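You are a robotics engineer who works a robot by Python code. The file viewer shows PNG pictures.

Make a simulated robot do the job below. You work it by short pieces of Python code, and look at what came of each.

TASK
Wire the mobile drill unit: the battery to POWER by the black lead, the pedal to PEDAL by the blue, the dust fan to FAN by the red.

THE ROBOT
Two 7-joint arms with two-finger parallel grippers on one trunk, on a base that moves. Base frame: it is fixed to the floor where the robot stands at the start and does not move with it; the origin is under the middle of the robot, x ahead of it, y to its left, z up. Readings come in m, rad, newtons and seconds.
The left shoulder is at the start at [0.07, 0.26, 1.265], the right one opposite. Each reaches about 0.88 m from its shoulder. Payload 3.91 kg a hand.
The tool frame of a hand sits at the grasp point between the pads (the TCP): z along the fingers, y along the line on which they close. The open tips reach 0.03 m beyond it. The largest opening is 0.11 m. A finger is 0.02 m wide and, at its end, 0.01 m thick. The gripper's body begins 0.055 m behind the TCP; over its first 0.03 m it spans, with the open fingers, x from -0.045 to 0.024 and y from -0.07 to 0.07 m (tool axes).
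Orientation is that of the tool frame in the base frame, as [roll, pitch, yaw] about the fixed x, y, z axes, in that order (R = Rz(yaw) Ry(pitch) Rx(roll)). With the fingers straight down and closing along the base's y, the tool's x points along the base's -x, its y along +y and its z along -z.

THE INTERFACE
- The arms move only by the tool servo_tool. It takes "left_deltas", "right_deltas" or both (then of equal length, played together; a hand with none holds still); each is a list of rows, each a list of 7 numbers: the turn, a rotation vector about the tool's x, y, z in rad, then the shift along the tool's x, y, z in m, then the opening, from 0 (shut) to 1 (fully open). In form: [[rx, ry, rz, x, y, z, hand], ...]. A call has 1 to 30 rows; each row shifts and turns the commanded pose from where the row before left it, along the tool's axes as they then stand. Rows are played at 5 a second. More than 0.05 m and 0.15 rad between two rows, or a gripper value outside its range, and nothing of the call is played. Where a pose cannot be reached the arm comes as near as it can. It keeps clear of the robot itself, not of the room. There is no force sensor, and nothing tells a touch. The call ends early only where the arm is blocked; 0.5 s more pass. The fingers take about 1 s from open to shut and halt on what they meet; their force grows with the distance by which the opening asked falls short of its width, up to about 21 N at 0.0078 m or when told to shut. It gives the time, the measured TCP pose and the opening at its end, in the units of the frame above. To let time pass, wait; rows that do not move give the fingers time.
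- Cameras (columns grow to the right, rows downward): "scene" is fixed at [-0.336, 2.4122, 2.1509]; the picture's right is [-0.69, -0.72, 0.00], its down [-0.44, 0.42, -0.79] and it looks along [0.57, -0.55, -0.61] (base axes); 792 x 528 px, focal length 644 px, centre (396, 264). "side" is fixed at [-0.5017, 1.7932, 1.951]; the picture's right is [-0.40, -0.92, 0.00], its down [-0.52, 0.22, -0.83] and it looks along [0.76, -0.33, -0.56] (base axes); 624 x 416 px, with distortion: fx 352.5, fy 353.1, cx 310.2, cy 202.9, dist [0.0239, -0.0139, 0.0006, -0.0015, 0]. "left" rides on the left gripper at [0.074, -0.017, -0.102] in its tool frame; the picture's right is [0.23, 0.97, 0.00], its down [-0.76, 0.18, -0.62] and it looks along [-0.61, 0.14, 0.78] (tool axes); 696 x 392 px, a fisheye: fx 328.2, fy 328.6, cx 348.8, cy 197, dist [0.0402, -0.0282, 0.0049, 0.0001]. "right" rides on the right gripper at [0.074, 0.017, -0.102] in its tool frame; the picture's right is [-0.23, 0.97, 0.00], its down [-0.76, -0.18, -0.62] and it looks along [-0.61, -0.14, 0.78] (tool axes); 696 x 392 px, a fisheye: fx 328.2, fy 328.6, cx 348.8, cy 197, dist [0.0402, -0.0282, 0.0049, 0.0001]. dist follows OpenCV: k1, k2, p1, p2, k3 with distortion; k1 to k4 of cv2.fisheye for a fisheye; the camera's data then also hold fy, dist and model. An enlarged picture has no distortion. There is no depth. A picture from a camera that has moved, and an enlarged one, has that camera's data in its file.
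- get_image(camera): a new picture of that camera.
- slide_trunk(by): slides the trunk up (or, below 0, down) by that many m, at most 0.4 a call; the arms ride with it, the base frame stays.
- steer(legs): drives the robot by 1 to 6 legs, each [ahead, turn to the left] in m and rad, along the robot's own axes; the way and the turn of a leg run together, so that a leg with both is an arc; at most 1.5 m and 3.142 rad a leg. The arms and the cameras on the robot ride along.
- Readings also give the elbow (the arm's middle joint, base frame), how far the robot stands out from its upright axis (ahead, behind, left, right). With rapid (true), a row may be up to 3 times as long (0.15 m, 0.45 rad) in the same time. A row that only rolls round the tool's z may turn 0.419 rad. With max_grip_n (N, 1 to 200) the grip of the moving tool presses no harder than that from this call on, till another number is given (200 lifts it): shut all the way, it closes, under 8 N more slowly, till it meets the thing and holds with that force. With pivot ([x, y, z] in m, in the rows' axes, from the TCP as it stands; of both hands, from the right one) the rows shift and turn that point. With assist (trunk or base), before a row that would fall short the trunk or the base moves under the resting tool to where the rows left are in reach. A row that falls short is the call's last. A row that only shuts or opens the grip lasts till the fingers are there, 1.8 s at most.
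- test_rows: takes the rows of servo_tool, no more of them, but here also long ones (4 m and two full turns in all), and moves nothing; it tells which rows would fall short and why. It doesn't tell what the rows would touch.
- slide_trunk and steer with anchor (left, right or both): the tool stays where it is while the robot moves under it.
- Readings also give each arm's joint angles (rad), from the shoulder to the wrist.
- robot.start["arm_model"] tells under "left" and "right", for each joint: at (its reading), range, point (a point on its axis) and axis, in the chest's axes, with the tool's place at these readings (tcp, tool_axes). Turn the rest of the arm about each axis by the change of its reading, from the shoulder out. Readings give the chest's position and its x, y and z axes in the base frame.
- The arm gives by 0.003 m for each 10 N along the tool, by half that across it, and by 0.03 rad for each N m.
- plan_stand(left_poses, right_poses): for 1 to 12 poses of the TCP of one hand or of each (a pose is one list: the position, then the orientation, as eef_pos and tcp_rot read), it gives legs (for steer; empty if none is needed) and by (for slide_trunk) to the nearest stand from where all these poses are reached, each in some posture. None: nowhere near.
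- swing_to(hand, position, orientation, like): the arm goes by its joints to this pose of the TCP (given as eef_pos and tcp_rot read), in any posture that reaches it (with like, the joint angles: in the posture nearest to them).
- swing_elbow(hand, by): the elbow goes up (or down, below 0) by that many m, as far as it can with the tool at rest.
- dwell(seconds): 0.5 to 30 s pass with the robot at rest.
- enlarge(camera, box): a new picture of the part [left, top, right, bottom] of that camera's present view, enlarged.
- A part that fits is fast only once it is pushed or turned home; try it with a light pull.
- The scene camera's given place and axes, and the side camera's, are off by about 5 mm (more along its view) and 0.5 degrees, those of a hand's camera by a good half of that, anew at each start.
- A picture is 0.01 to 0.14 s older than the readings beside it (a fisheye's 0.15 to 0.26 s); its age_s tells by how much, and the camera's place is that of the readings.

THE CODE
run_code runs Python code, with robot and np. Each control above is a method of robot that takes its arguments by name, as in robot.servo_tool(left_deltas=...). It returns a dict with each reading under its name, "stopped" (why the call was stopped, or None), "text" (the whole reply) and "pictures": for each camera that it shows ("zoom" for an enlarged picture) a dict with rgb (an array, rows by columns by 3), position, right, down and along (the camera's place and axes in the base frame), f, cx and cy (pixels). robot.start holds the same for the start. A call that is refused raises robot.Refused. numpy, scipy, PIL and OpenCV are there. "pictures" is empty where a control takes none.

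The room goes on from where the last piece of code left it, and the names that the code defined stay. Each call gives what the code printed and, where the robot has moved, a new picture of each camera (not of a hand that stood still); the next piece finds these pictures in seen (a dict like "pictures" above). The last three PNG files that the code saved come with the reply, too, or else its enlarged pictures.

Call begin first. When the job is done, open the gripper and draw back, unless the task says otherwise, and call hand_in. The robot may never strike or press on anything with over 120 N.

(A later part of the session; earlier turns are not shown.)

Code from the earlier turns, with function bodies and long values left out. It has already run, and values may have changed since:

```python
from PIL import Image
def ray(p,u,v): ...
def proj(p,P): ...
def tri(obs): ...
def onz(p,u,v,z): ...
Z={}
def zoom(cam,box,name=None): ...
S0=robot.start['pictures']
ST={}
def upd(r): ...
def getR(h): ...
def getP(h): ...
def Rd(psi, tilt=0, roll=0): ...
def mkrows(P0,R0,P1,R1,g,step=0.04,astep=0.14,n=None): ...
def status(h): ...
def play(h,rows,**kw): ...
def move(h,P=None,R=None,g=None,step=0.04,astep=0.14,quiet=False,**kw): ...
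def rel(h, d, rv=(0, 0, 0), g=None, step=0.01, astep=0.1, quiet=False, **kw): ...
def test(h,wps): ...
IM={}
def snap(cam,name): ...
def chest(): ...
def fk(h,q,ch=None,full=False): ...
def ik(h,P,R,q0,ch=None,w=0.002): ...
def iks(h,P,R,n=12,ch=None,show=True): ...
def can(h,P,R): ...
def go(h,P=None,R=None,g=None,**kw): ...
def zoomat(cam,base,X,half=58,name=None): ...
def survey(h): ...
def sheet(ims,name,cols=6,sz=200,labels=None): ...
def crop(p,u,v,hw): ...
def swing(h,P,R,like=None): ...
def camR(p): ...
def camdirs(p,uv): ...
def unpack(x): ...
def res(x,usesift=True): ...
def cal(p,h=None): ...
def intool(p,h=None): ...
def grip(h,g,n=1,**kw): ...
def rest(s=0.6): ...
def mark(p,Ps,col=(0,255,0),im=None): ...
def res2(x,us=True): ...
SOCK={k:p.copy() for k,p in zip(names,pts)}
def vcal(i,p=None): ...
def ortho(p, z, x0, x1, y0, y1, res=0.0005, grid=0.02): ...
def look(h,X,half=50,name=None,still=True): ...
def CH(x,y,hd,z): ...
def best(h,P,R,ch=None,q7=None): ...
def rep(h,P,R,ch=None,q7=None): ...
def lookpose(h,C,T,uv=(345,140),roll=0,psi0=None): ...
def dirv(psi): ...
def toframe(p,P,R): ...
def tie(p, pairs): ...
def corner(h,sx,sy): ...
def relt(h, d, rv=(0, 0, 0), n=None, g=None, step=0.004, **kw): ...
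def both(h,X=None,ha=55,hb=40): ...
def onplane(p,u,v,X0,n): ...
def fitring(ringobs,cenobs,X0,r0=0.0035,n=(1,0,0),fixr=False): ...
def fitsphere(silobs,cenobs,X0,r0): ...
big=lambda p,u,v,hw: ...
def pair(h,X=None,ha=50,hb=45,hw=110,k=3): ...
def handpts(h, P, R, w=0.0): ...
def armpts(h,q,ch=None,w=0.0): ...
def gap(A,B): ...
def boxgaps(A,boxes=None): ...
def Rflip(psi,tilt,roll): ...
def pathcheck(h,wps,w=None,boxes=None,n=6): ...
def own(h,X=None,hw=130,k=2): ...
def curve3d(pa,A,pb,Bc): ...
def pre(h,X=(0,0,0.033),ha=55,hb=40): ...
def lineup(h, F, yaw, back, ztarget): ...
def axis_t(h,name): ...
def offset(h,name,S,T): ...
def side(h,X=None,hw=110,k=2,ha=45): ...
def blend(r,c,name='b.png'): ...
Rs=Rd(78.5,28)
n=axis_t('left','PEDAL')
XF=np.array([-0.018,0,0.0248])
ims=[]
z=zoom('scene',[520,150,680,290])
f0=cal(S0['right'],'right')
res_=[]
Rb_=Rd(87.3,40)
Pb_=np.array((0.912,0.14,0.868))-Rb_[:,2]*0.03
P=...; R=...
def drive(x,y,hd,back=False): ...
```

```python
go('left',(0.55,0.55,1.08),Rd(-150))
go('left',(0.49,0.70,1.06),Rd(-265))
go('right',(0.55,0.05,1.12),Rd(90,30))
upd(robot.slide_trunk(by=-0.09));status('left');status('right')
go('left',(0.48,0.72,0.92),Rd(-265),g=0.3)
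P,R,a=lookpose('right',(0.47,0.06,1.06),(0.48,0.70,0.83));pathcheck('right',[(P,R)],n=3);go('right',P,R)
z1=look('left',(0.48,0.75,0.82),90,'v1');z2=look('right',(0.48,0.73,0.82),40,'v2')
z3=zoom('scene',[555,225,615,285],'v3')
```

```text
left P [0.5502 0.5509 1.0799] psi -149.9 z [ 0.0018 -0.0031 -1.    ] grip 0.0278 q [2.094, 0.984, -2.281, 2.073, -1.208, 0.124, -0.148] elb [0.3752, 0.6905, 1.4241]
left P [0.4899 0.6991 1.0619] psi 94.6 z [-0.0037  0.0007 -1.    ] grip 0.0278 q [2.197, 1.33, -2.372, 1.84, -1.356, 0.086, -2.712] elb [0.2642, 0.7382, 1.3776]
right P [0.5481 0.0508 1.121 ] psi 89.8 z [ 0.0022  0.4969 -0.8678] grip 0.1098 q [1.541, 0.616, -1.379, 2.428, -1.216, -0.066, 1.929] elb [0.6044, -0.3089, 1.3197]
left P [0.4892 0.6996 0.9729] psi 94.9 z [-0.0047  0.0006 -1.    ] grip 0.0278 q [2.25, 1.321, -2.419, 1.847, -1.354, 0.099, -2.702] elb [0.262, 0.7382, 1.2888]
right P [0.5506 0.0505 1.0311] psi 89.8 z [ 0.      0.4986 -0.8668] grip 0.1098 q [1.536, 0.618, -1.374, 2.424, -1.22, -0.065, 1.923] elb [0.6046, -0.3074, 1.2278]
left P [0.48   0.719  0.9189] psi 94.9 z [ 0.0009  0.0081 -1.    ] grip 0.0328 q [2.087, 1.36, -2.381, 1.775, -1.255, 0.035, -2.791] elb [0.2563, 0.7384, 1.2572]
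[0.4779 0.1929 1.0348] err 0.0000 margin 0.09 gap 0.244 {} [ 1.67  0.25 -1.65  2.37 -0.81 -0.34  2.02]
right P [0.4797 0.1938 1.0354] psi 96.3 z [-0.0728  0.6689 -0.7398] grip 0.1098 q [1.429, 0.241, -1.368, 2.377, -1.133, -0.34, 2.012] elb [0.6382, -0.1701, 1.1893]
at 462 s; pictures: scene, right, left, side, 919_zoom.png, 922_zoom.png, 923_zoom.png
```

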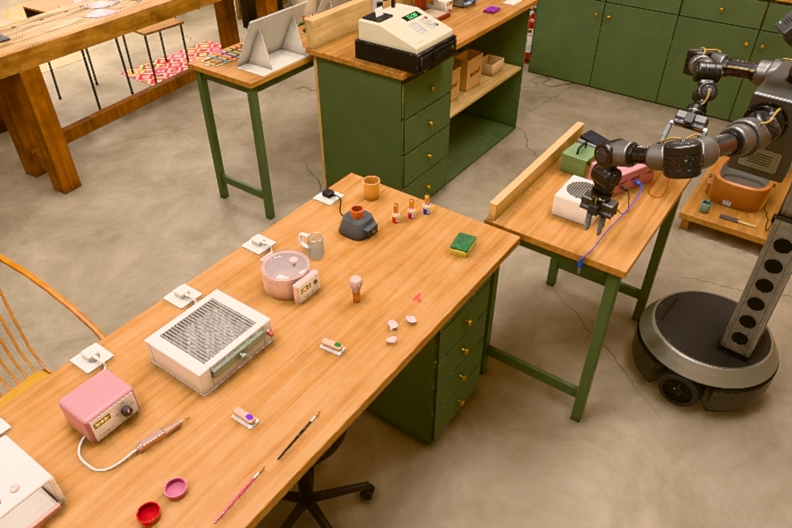

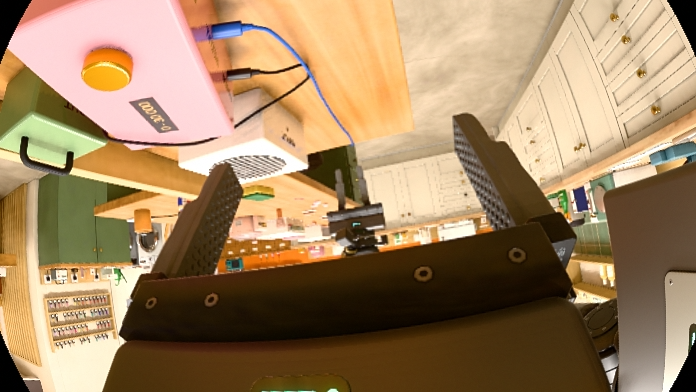

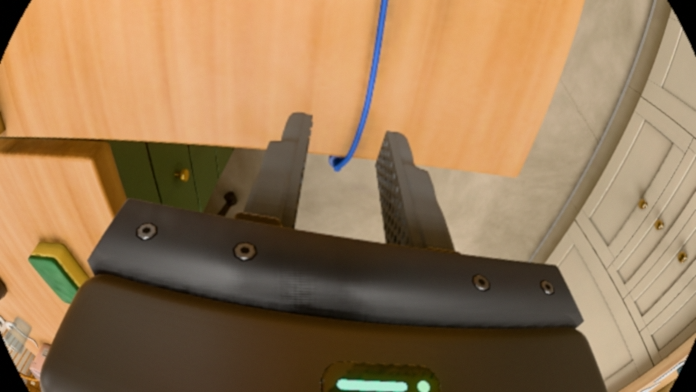

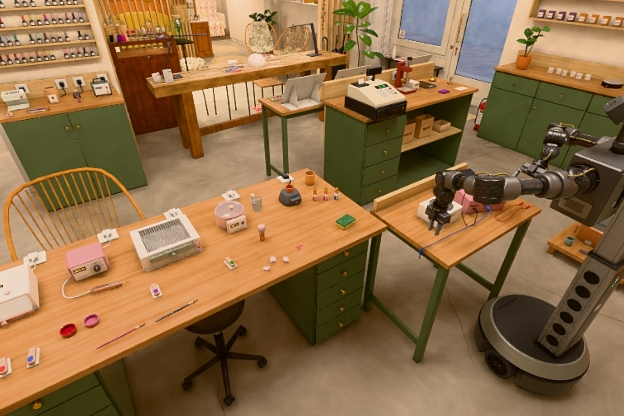

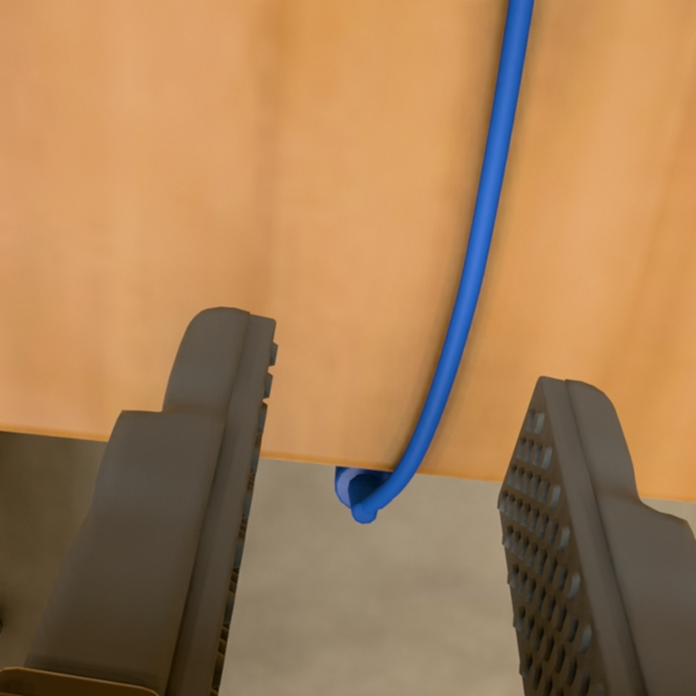

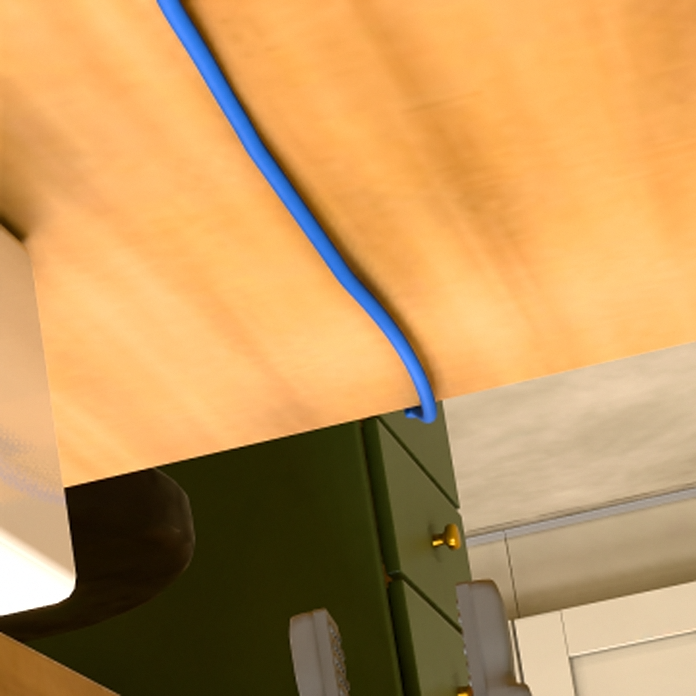

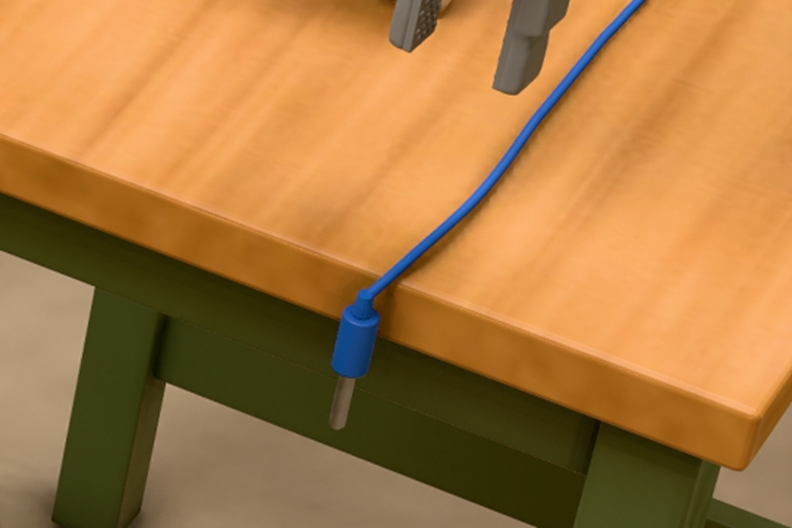

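```python
for uv in ((500,130),(478,240),(455,340),(425,440),(390,490)): print(onz(Z['v1'],*uv,0.824))
c=onz(Z['v1'],465,300,0.824);c2=onz(Z['v1'],445,380,0.824);psi=np.degrees(np.arctan2(*(c2-c)[[1,0]]));print(c,psi)
psi=max(psi,88)
go('left',(c[0],c[1],0.88),Rd(psi),g=0.22);go('left',(c[0],c[1],0.855),Rd(psi),step=0.008)
A,B=pre('left',(0,0,0.03),55,35)
```

```text
[0.4704 0.6973 0.824 ]
[0.4673 0.716  0.824 ]
[0.4648 0.7354 0.824 ]
[0.4632 0.7575 0.824 ]
[0.4663 0.771  0.824 ]
[0.4657 0.7273 0.824 ] 96.55345114224595
left P [0.4652 0.7286 0.8795] psi 96.6 z [-0.0018 -0.0073 -1.    ] grip 0.0247 q [1.911, 1.391, -2.316, 1.728, -1.155, 0.002, -2.824] elb [0.2512, 0.7417, 1.241]
left P [0.4661 0.7274 0.8556] psi 96.7 z [ 0.0065  0.0008 -1.    ] grip 0.0247 q [1.824, 1.379, -2.283, 1.716, -1.1, -0.019, -2.822] elb [0.2572, 0.7409, 1.2294]
corners pred {(-1, -1): array([1008.,  378.]), (-1, 1): array([1105.,  357.]), (1, -1): array([995., 355.]), (1, 1): array([1094.,  334.])}
at 464 s; pictures: scene, left, side, pair.png
```

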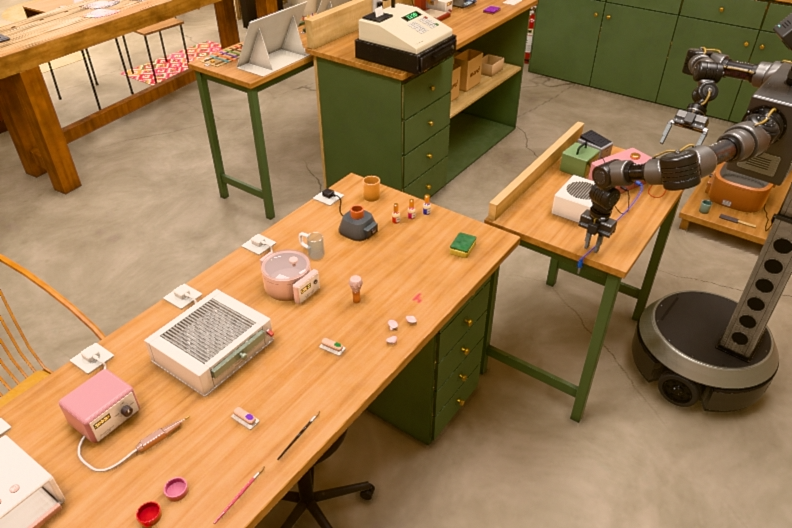

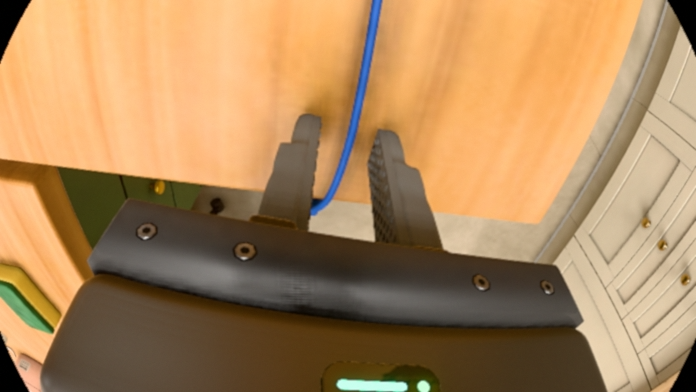

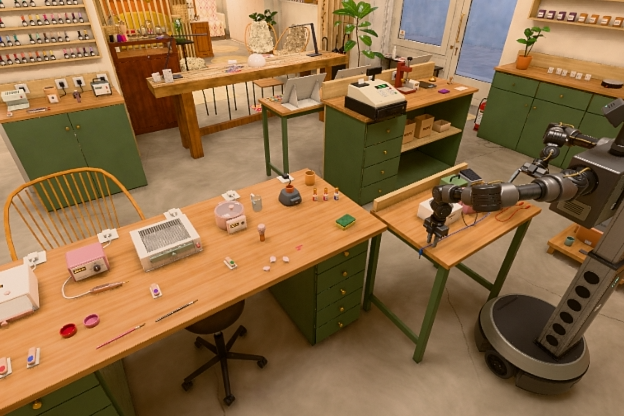

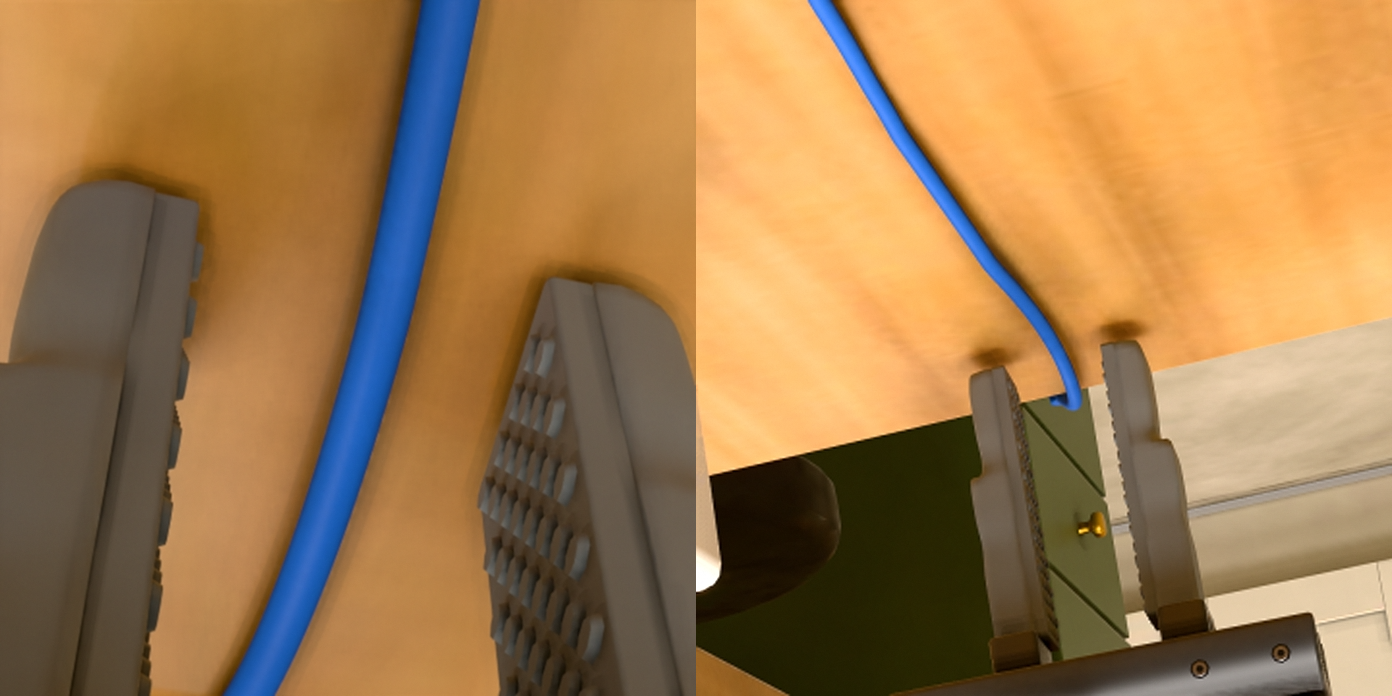

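```python
relt('left',(0,0,0.0052),n=3)
grip('left',0.0,5);status('left')
if ST['left_grip_width']>0.002:
    go('left',(0.466,0.725,0.90),None,step=0.008)
    go('left',(0.466,0.70,0.965),None,step=0.008)
    rest(1);z=look('right',getP('left')+[0,0.03,-0.07],45);z3=zoom('scene',[555,195,635,275])
```

```text
left P [0.4663 0.7275 0.853 ] psi 96.7 z [ 0.0065  0.0008 -1.    ] grip 0.0247 q [1.796, 1.384, -2.25, 1.714, -1.108, -0.024, -2.826] elb [0.2563, 0.7405, 1.222]
left P [0.4659 0.7271 0.8526] psi 96.7 z [ 0.0065  0.0008 -1.    ] grip 0.003 q [1.794, 1.384, -2.25, 1.714, -1.107, -0.024, -2.826] elb [0.254, 0.7429, 1.2235]
left P [0.4669 0.7247 0.898 ] psi 96.7 z [ 0.0065  0.0008 -1.    ] grip 0.003 q [1.871, 1.422, -2.171, 1.763, -1.258, -0.016, -2.812] elb [0.2428, 0.7439, 1.2351]
left P [0.4659 0.7002 0.9654] psi 96.7 z [ 0.0065  0.0008 -1.    ] grip 0.003 q [1.953, 1.443, -2.033, 1.895, -1.471, 0.016, -2.695] elb [0.2364, 0.7442, 1.2547]
at 472 s; pictures: scene, left, side, 944_zoom.png, 945_zoom.png
```

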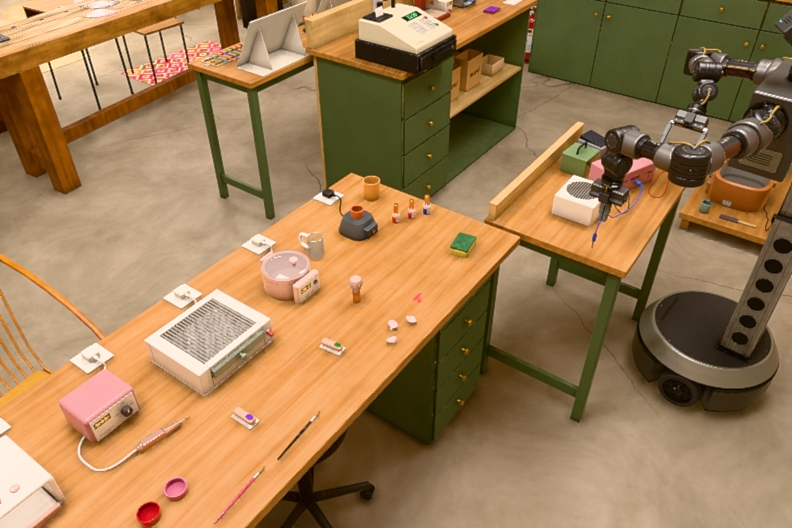

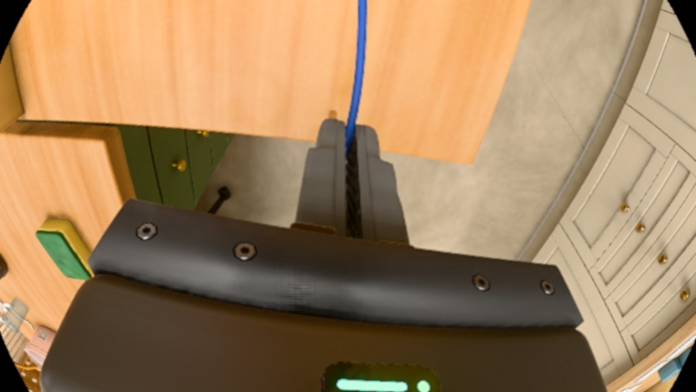

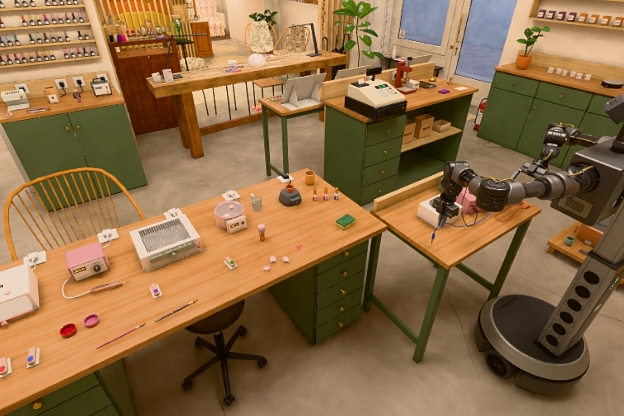

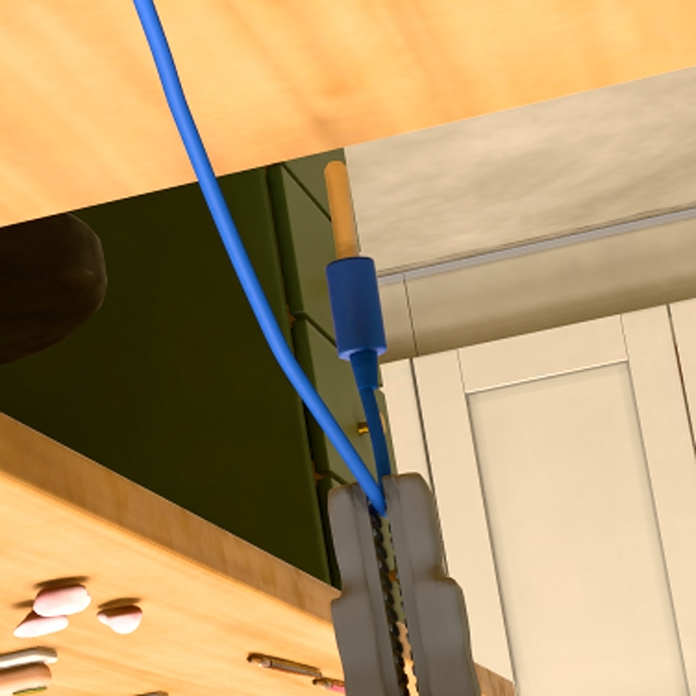

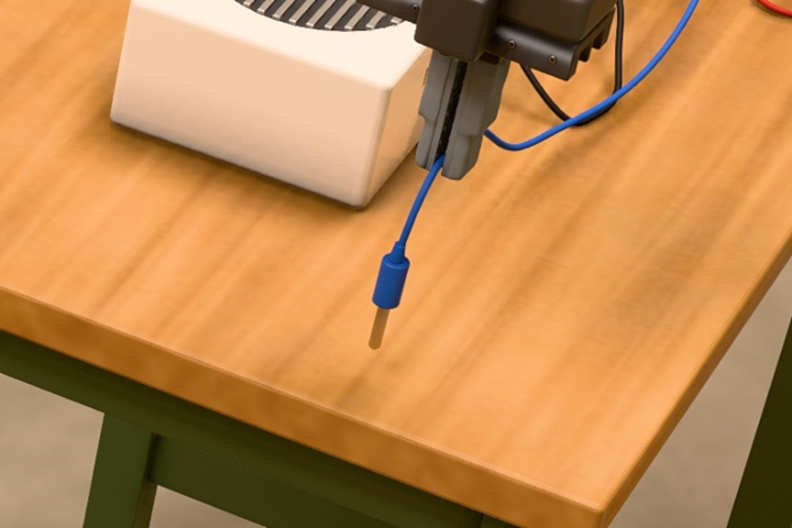

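```python
go('left',(0.46,0.665,0.945),Rd(97),step=0.006)
go('left',(0.46,0.645,0.915),Rd(98),step=0.005)
go('left',(0.46,0.615,0.88),Rd(99),step=0.005)
go('left',(0.46,0.59,0.857),Rd(100),step=0.005)
rest(1);z3=zoom('scene',[555,180,675,290])
grip('left',0.2,4);rest(1)
go('left',(0.46,0.60,0.92),Rd(100),step=0.01)
rest(1.5);z3=zoom('scene',[555,180,675,290]);z=look('left',(0.45,0.66,0.827),100,'v1')
```

```text
left P [0.4606 0.6641 0.9439] psi 96.7 z [-0.0059  0.0023 -1.    ] grip 0.003 q [1.813, 1.415, -1.993, 2.005, -1.396, -0.042, -2.557] elb [0.2482, 0.7447, 1.2535]
left P [0.4606 0.645  0.9156] psi 98.2 z [ 0.0045  0.0007 -1.    ] grip 0.003 q [1.73, 1.386, -2.018, 2.044, -1.295, -0.108, -2.475] elb [0.2551, 0.7402, 1.2486]
left P [0.4591 0.6142 0.8796] psi 99.2 z [-0.0021 -0.0034 -1.    ] grip 0.003 q [1.616, 1.318, -2.044, 2.07, -1.183, -0.187, -2.381] elb [0.2839, 0.7346, 1.2383]
left P [0.4595 0.5909 0.8571] psi 99.7 z [ 0.0026  0.0004 -1.    ] grip 0.003 q [1.541, 1.253, -2.056, 2.091, -1.119, -0.258, -2.304] elb [0.3053, 0.7331, 1.2295]
left P [0.4619 0.5999 0.9198] psi 100.2 z [ 0.0026  0.0005 -1.    ] grip 0.0226 q [1.707, 1.328, -1.96, 2.182, -1.339, -0.124, -2.243] elb [0.2808, 0.7369, 1.2443]
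at 488 s; pictures: scene, left, side, 956_zoom.png, 962_zoom.png, 965_zoom.png
```

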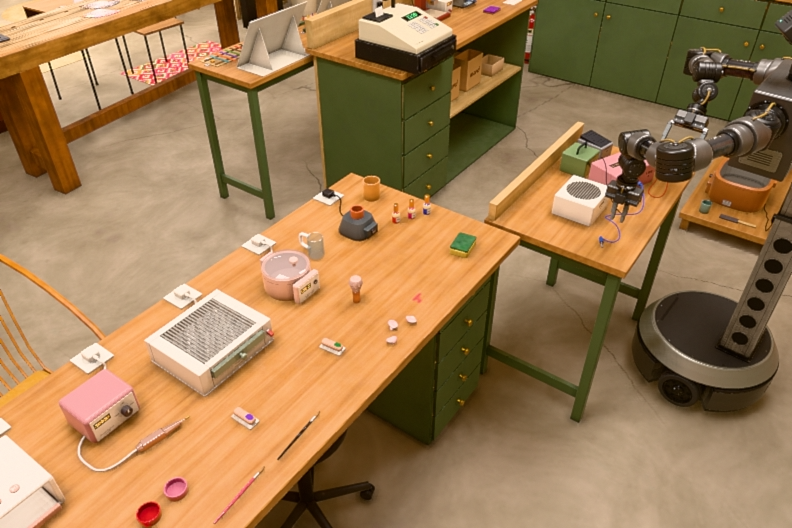

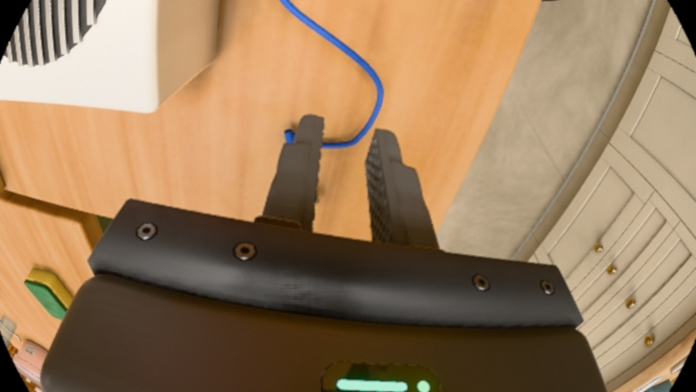

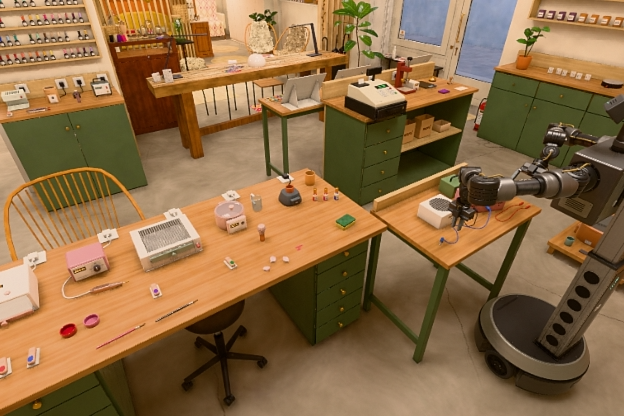

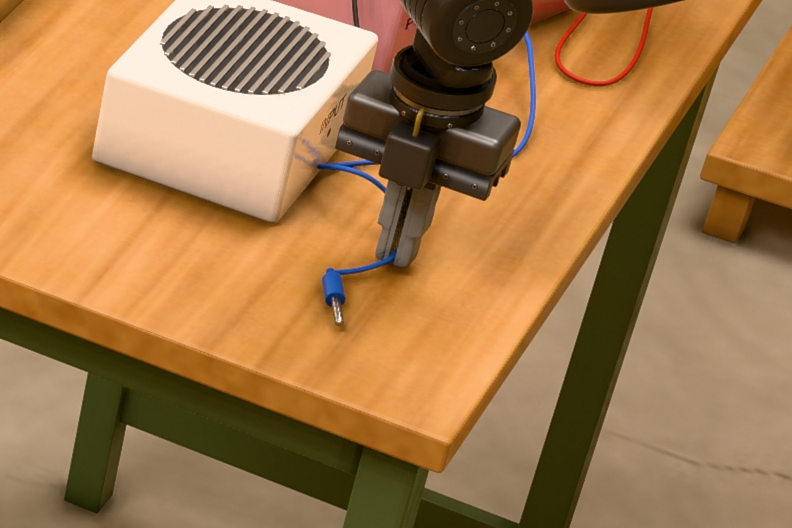

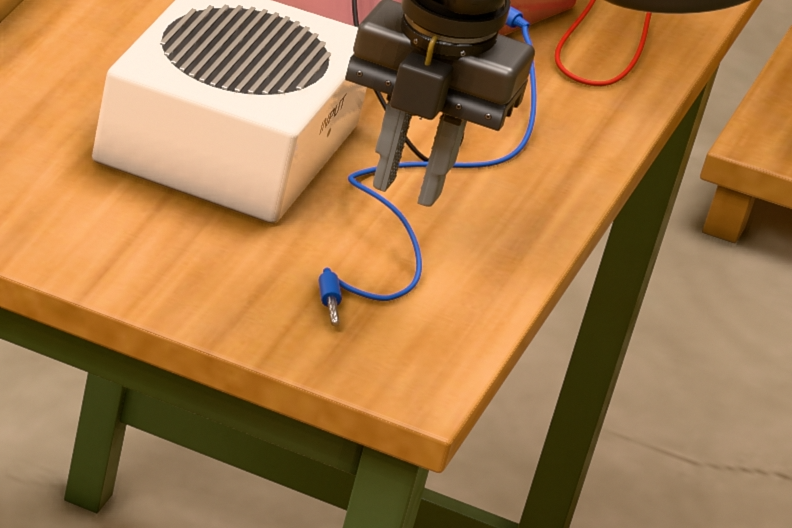

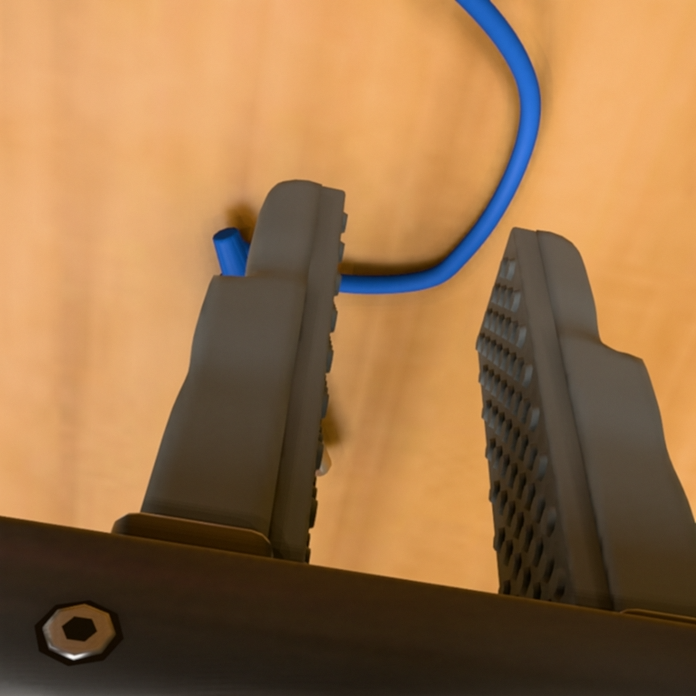

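```python
go('left',(0.465,0.665,0.91),Rd(130),g=0.5)
z=look('left',(0.465,0.67,0.827),85,'v1');z2=look('right',(0.465,0.67,0.827),35,'v2')
```

```text
left P [0.4631 0.6661 0.9102] psi 130.0 z [ 0.0013  0.0024 -1.    ] grip 0.0551 q [1.67, 1.405, -1.932, 1.969, -1.323, -0.087, -2.005] elb [0.2511, 0.7424, 1.236]
at 490 s; pictures: scene, left, side, 971_zoom.png, 974_zoom.png
```

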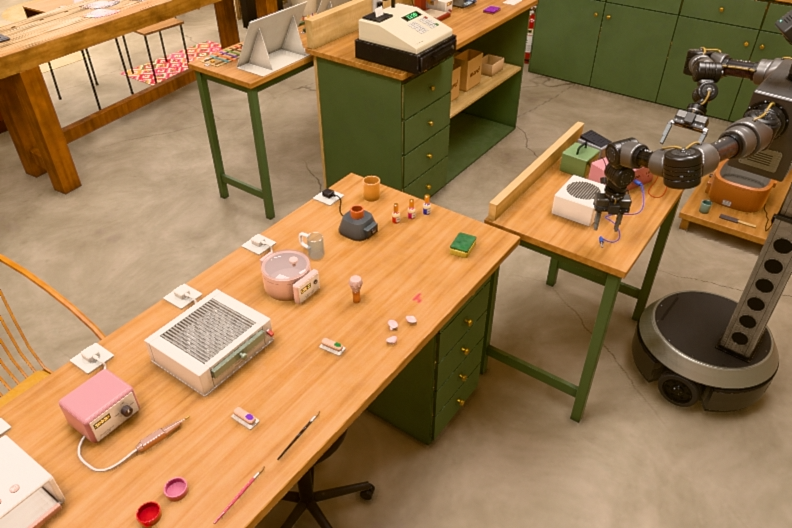

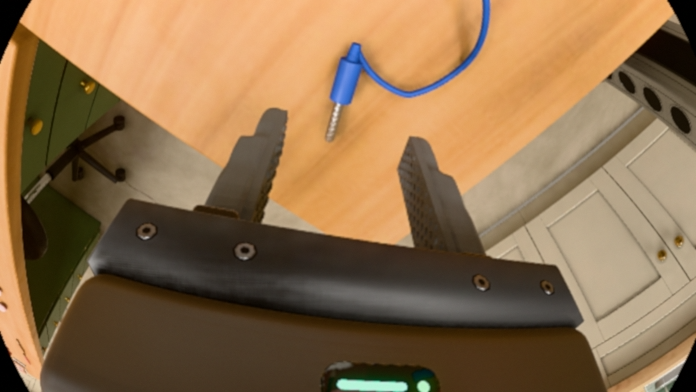

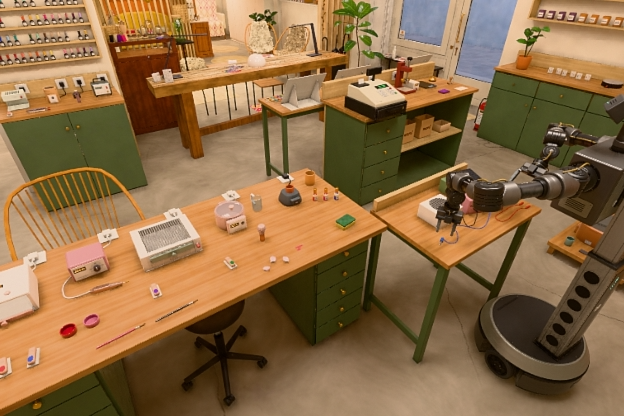

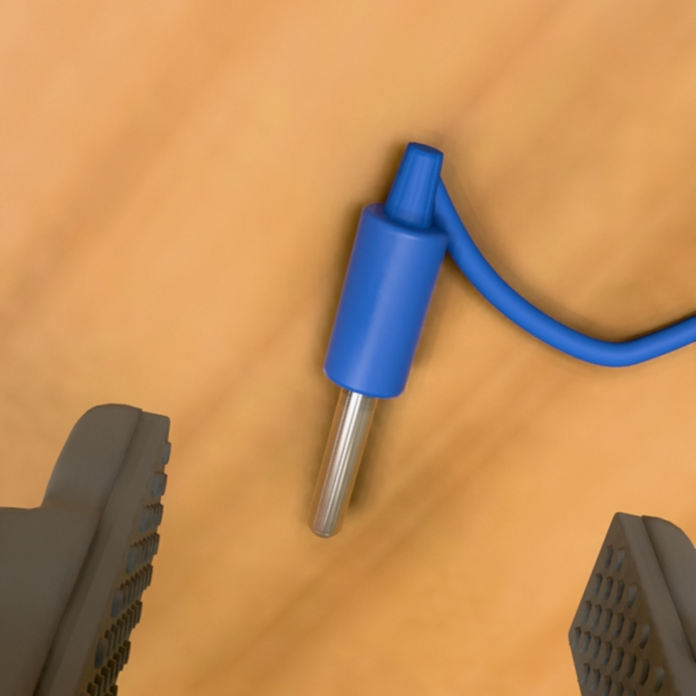

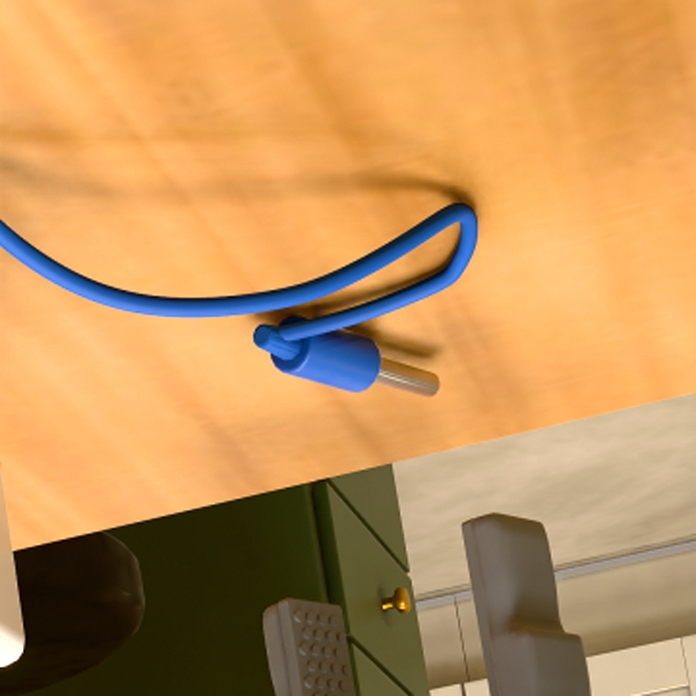

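```python
z=Z['v1'];zc=0.827
F=onz(z,364,380,zc);Rr=onz(z,405,221,zc);T=onz(z,325,523,zc);psi=np.degrees(np.arctan2(*(T-Rr)[[1,0]]));print(F,Rr,T,psi)
for uv in ((450,220),(490,285),(545,330),(615,355)):
    c=onz(z,*uv,0.823)-F;print('cable back,left',-c@dirv(psi),c@dirv(psi+90))
G=F+dirv(psi)*0.001;G[2]=0.853
grip('left',0.19,3)
go('left',G+[0,0,0.04],Rd(psi));go('left',G+[0,0,0.014],Rd(psi),step=0.01)
A,B=pre('left',(0.0,0,0.035),65,35)
```

```text
[0.4651 0.6685 0.827 ] [0.4811 0.6482 0.827 ] [0.4483 0.6903 0.827 ] 127.82013169214875
cable back,left 0.026828388418334632 0.006914765057896779
cable back,left 0.019007629857533247 0.01605218139721072
cable back,left 0.0144459213353656 0.02711466965845897
cable back,left 0.013533070919502376 0.03989121489384733
left P [0.4641 0.6689 0.8939] psi 127.9 z [-0.0024 -0.0044 -1.    ] grip 0.0213 q [1.628, 1.391, -1.948, 1.927, -1.271, -0.094, -2.072] elb [0.2554, 0.7417, 1.2324]
left P [0.4648 0.6688 0.8665] psi 127.9 z [-0.0029  0.0028 -1.    ] grip 0.0213 q [1.583, 1.363, -2.011, 1.888, -1.164, -0.129, -2.094] elb [0.2668, 0.7412, 1.2299]
corners pred {(-1, -1): array([1043.,  399.]), (-1, 1): array([1115.,  367.]), (1, -1): array([991., 386.]), (1, 1): array([1063.,  352.])}
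at 494 s; pictures: scene, left, side, pair.png
```

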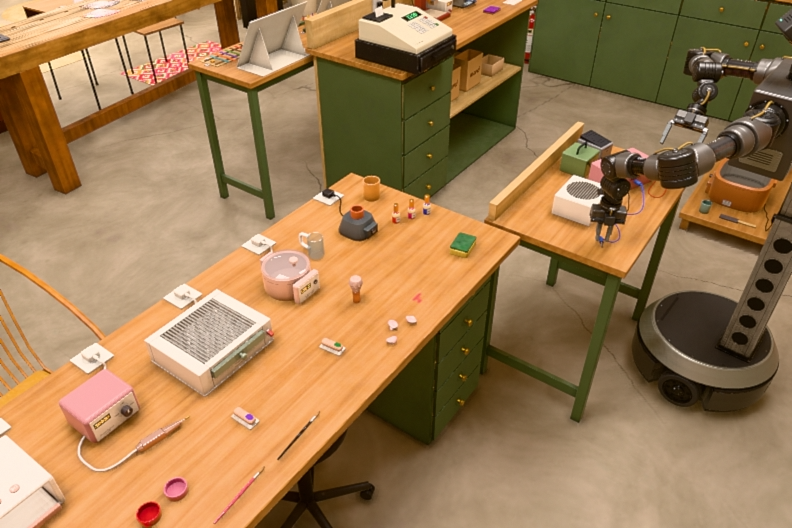

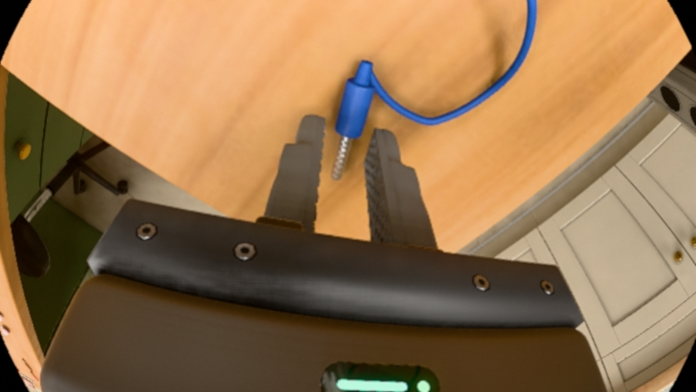

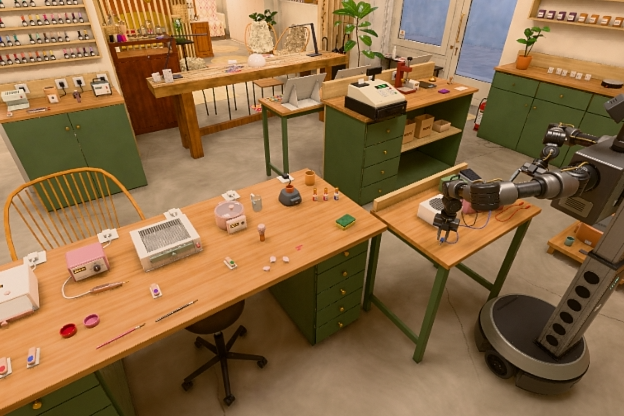

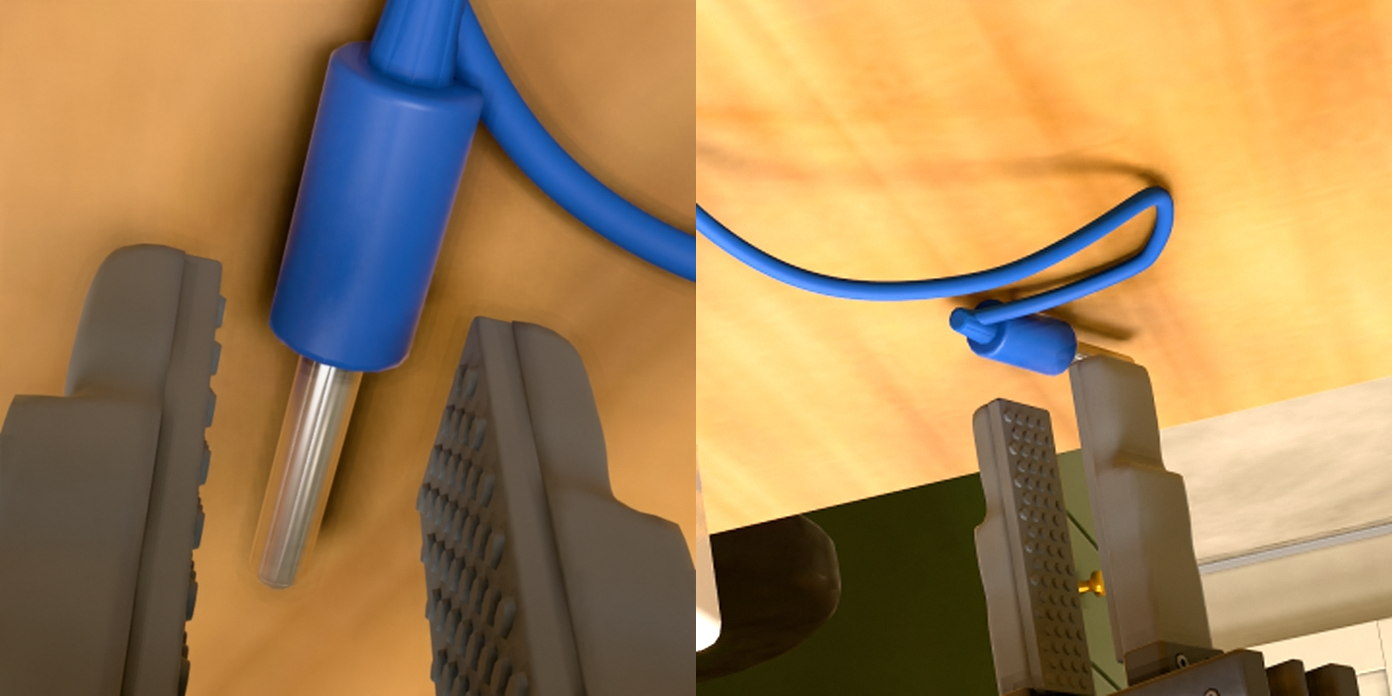

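```python
def bydia(A,p1,p2,dia):
    o,d1=ray(A,*p1);_,d2=ray(A,*p2);m=(d1+d2)/np.linalg.norm(d1+d2);return o+m*dia/2/np.sin(np.arccos(d1@d2)/2)
print(bydia(A,(270,322),(410,353),0.0139))
B2=tie(B,[(corner('left',1,-1),998,399),(corner('left',-1,-1),1048,411)])
Rr,e=tri([(A,404,77),(B2,988,331)]);print(Rr,e)
F=onz(A,340,337.5,Rr[2]);T=onz(A,276,563,Rr[2]);yaw=np.arctan2(Rr[1]-T[1],Rr[0]-T[0]);print(F,np.degrees(yaw))
lineup('left',F,yaw,0.0005,0.025)
grip('left',0.0,5);status('left')
P0=getP('left')
go('left',P0+[0,0,0.012],None,step=0.006)
go('left',P0+[0.012,0.05,0.012],Rd(100),step=0.006,astep=0.06)
go('left',(P0[0]+0.012,P0[1]+0.043,P0[2]+0.0005),Rd(100),step=0.004)
rest(1);grip('left',0.22,4);rest(1)
relt('left',(0,0,-0.014))
A,B=pre('left',(0.012,0,0.04),75,35)
```

```text
[-0.0006  0.0015  0.041 ]
tie shifts mm [[1.6, -0.2, 3.2], [1.2, 0.1, 2.8]]
[0.0256 0.0011 0.0394] [0.0002, 0.0002]
[0.0002 0.0012 0.0394] 0.5235631953556159
move [0.0007 0.0012 0.0144]
left P [0.4652 0.6676 0.8674] psi 127.3 z [-0.0023  0.002  -1.    ] grip 0.0213 q [1.581, 1.365, -2.009, 1.895, -1.162, -0.133, -2.098] elb [0.2668, 0.7412, 1.2299]
left P [0.4642 0.6673 0.8524] psi 127.3 z [-0.0023  0.002  -1.    ] grip 0.0213 q [1.541, 1.351, -2.019, 1.873, -1.115, -0.145, -2.11] elb [0.2732, 0.737, 1.2245]
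left P [0.466  0.6675 0.8514] psi 127.3 z [-0.0023  0.002  -1.    ] grip 0.0126 q [1.541, 1.349, -2.019, 1.871, -1.115, -0.145, -2.11] elb [0.2693, 0.7379, 1.2234]
left P [0.4657 0.6673 0.8641] psi 127.3 z [-0.0023  0.002  -1.    ] grip 0.0126 q [1.567, 1.363, -2.002, 1.894, -1.157, -0.136, -2.098] elb [0.2643, 0.7425, 1.2262]
left P [0.477  0.7167 0.8633] psi 100.1 z [ 0.0009 -0.0019 -1.    ] grip 0.0126 q [1.593, 1.37, -1.998, 1.705, -1.166, -0.049, -2.754] elb [0.2625, 0.7399, 1.2216]
left P [0.4784 0.7101 0.8508] psi 100.1 z [ 0.0006  0.0001 -1.    ] grip 0.0126 q [1.562, 1.353, -2.005, 1.709, -1.131, -0.061, -2.735] elb [0.2698, 0.7416, 1.2197]
left P [0.4782 0.7108 0.8652] psi 100.1 z [ 0.0026  0.0005 -1.    ] grip 0.0247 q [1.592, 1.368, -1.986, 1.726, -1.176, -0.056, -2.731] elb [0.2637, 0.7424, 1.2237]
corners pred {(-1, -1): array([1026.,  432.]), (-1, 1): array([1123.,  410.]), (1, -1): array([1007.,  410.]), (1, 1): array([1107.,  387.])}
at 506 s; pictures: scene, left, side, pair.png
```

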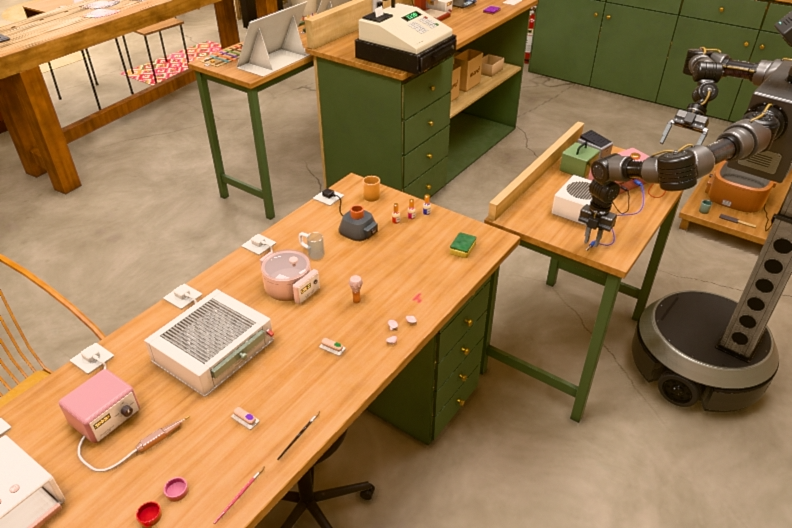

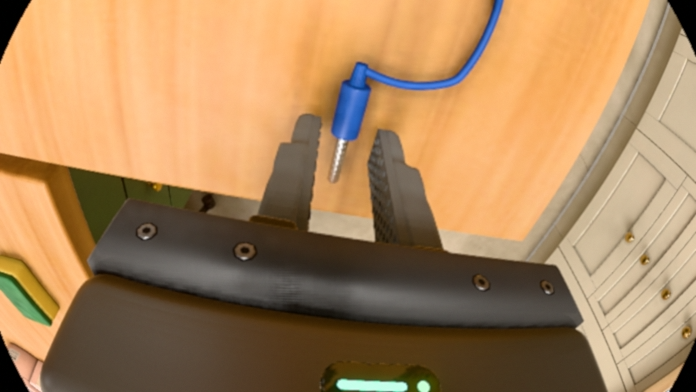

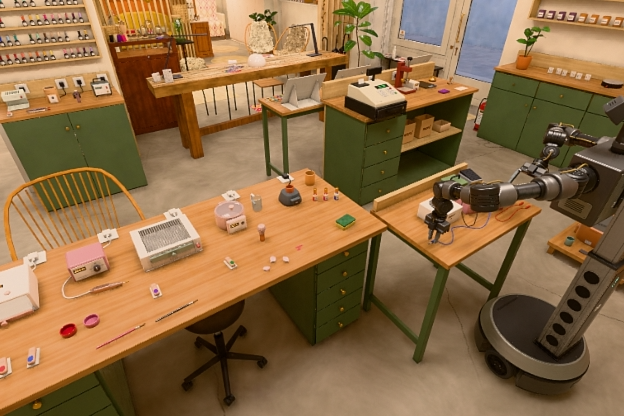

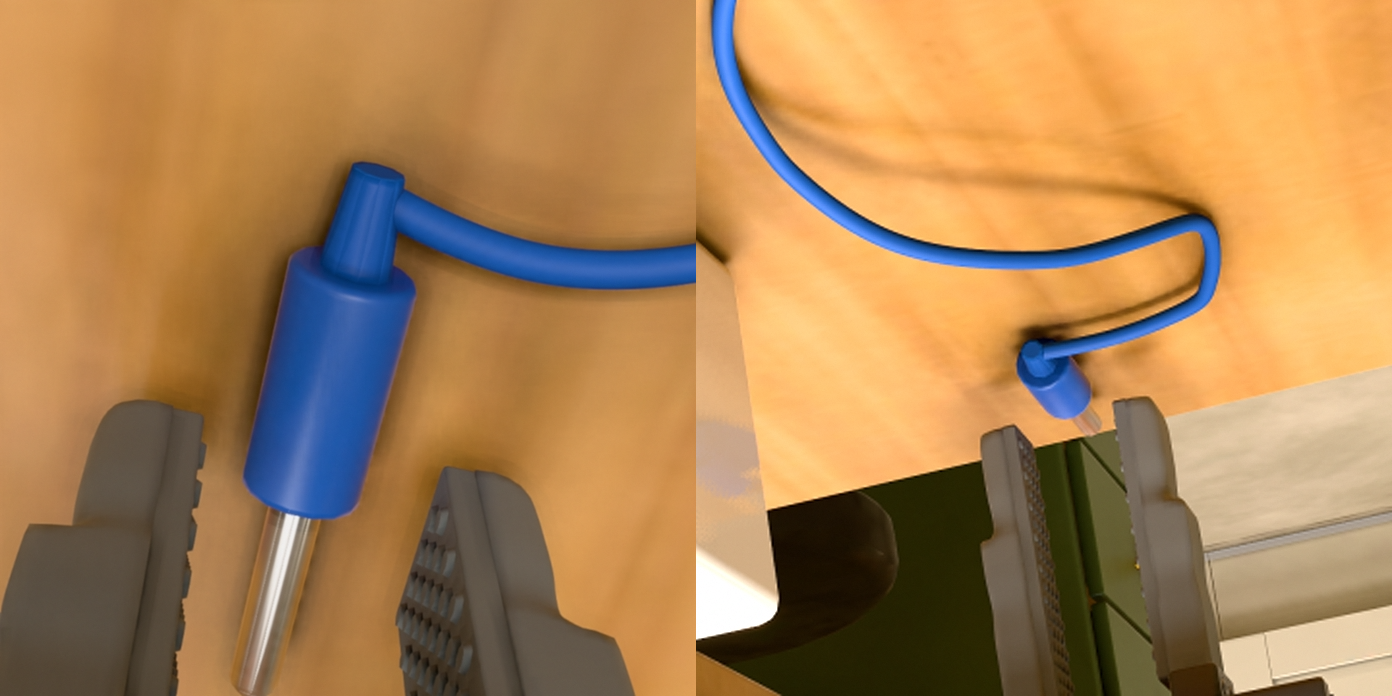

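```python
import inspect
status()
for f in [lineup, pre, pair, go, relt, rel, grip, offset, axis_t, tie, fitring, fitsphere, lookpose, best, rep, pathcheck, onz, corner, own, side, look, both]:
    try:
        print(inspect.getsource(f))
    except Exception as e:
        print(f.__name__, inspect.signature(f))
```

```text
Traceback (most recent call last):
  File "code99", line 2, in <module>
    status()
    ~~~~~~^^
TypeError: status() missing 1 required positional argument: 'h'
at 506 s; pictures: none, as the robot has not moved
```

```python
import inspect
status('left');status('right')
import types
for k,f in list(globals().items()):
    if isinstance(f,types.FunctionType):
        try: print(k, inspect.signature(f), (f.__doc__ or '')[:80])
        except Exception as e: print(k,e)
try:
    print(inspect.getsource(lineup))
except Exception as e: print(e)
print(list(ST.keys()))
print(list(IM.keys())[-20:])
```

```text
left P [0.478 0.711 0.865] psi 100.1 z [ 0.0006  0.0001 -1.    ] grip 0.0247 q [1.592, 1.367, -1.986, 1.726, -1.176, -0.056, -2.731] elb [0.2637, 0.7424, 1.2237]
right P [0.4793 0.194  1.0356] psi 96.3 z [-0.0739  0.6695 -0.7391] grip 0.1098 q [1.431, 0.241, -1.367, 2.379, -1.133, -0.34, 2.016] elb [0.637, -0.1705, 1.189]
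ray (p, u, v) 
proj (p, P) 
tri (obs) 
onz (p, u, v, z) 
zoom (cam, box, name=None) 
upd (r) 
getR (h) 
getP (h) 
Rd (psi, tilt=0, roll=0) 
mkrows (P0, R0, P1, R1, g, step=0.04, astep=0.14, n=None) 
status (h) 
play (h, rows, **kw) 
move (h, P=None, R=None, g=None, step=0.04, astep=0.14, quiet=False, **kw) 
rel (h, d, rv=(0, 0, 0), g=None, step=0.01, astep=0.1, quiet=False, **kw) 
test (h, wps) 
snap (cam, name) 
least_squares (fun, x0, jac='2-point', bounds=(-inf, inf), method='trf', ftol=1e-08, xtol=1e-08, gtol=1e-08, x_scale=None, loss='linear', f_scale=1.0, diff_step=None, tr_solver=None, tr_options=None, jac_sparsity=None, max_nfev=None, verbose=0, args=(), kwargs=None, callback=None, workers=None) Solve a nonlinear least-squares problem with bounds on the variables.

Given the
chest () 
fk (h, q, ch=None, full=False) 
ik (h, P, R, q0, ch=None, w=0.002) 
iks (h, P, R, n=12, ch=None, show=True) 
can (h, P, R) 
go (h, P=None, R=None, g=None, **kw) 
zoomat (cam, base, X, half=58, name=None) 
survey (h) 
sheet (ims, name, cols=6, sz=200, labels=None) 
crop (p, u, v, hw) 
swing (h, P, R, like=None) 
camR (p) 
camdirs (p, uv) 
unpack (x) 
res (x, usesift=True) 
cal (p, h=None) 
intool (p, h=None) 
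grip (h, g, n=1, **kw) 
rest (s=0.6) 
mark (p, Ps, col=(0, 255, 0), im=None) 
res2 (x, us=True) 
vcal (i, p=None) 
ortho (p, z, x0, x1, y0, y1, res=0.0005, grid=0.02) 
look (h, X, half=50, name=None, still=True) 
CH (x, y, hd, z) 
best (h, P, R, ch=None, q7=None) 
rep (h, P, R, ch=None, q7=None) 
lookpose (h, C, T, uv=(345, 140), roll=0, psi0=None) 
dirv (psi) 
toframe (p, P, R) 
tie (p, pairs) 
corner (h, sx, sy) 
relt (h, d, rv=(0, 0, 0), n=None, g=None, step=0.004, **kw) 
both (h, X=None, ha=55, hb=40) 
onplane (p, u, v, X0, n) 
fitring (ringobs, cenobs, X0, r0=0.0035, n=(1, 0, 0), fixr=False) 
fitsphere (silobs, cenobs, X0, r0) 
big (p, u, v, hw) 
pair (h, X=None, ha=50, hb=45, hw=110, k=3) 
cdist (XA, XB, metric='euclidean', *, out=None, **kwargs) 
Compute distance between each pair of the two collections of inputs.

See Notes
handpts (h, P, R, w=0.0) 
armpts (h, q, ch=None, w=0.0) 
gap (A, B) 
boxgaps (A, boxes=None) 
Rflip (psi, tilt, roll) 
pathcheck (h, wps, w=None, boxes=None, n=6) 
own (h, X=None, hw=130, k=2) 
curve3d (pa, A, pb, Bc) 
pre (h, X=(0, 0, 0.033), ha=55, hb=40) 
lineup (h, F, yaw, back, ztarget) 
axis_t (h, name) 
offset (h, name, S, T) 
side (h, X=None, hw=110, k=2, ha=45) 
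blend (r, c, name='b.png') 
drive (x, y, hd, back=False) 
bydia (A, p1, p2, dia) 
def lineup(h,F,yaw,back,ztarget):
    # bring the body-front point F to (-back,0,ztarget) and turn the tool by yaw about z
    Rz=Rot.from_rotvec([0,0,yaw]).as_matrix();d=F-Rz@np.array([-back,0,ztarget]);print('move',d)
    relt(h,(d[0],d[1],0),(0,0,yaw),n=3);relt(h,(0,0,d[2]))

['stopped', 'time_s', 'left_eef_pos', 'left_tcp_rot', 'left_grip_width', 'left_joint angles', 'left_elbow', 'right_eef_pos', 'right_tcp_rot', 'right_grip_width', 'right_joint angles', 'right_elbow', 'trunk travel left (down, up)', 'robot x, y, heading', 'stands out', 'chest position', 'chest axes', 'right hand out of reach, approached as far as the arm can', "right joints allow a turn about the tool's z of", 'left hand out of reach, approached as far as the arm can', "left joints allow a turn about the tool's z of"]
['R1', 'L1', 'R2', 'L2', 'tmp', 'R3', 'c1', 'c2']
at 506 s; pictures: none, as the robot has not moved
```

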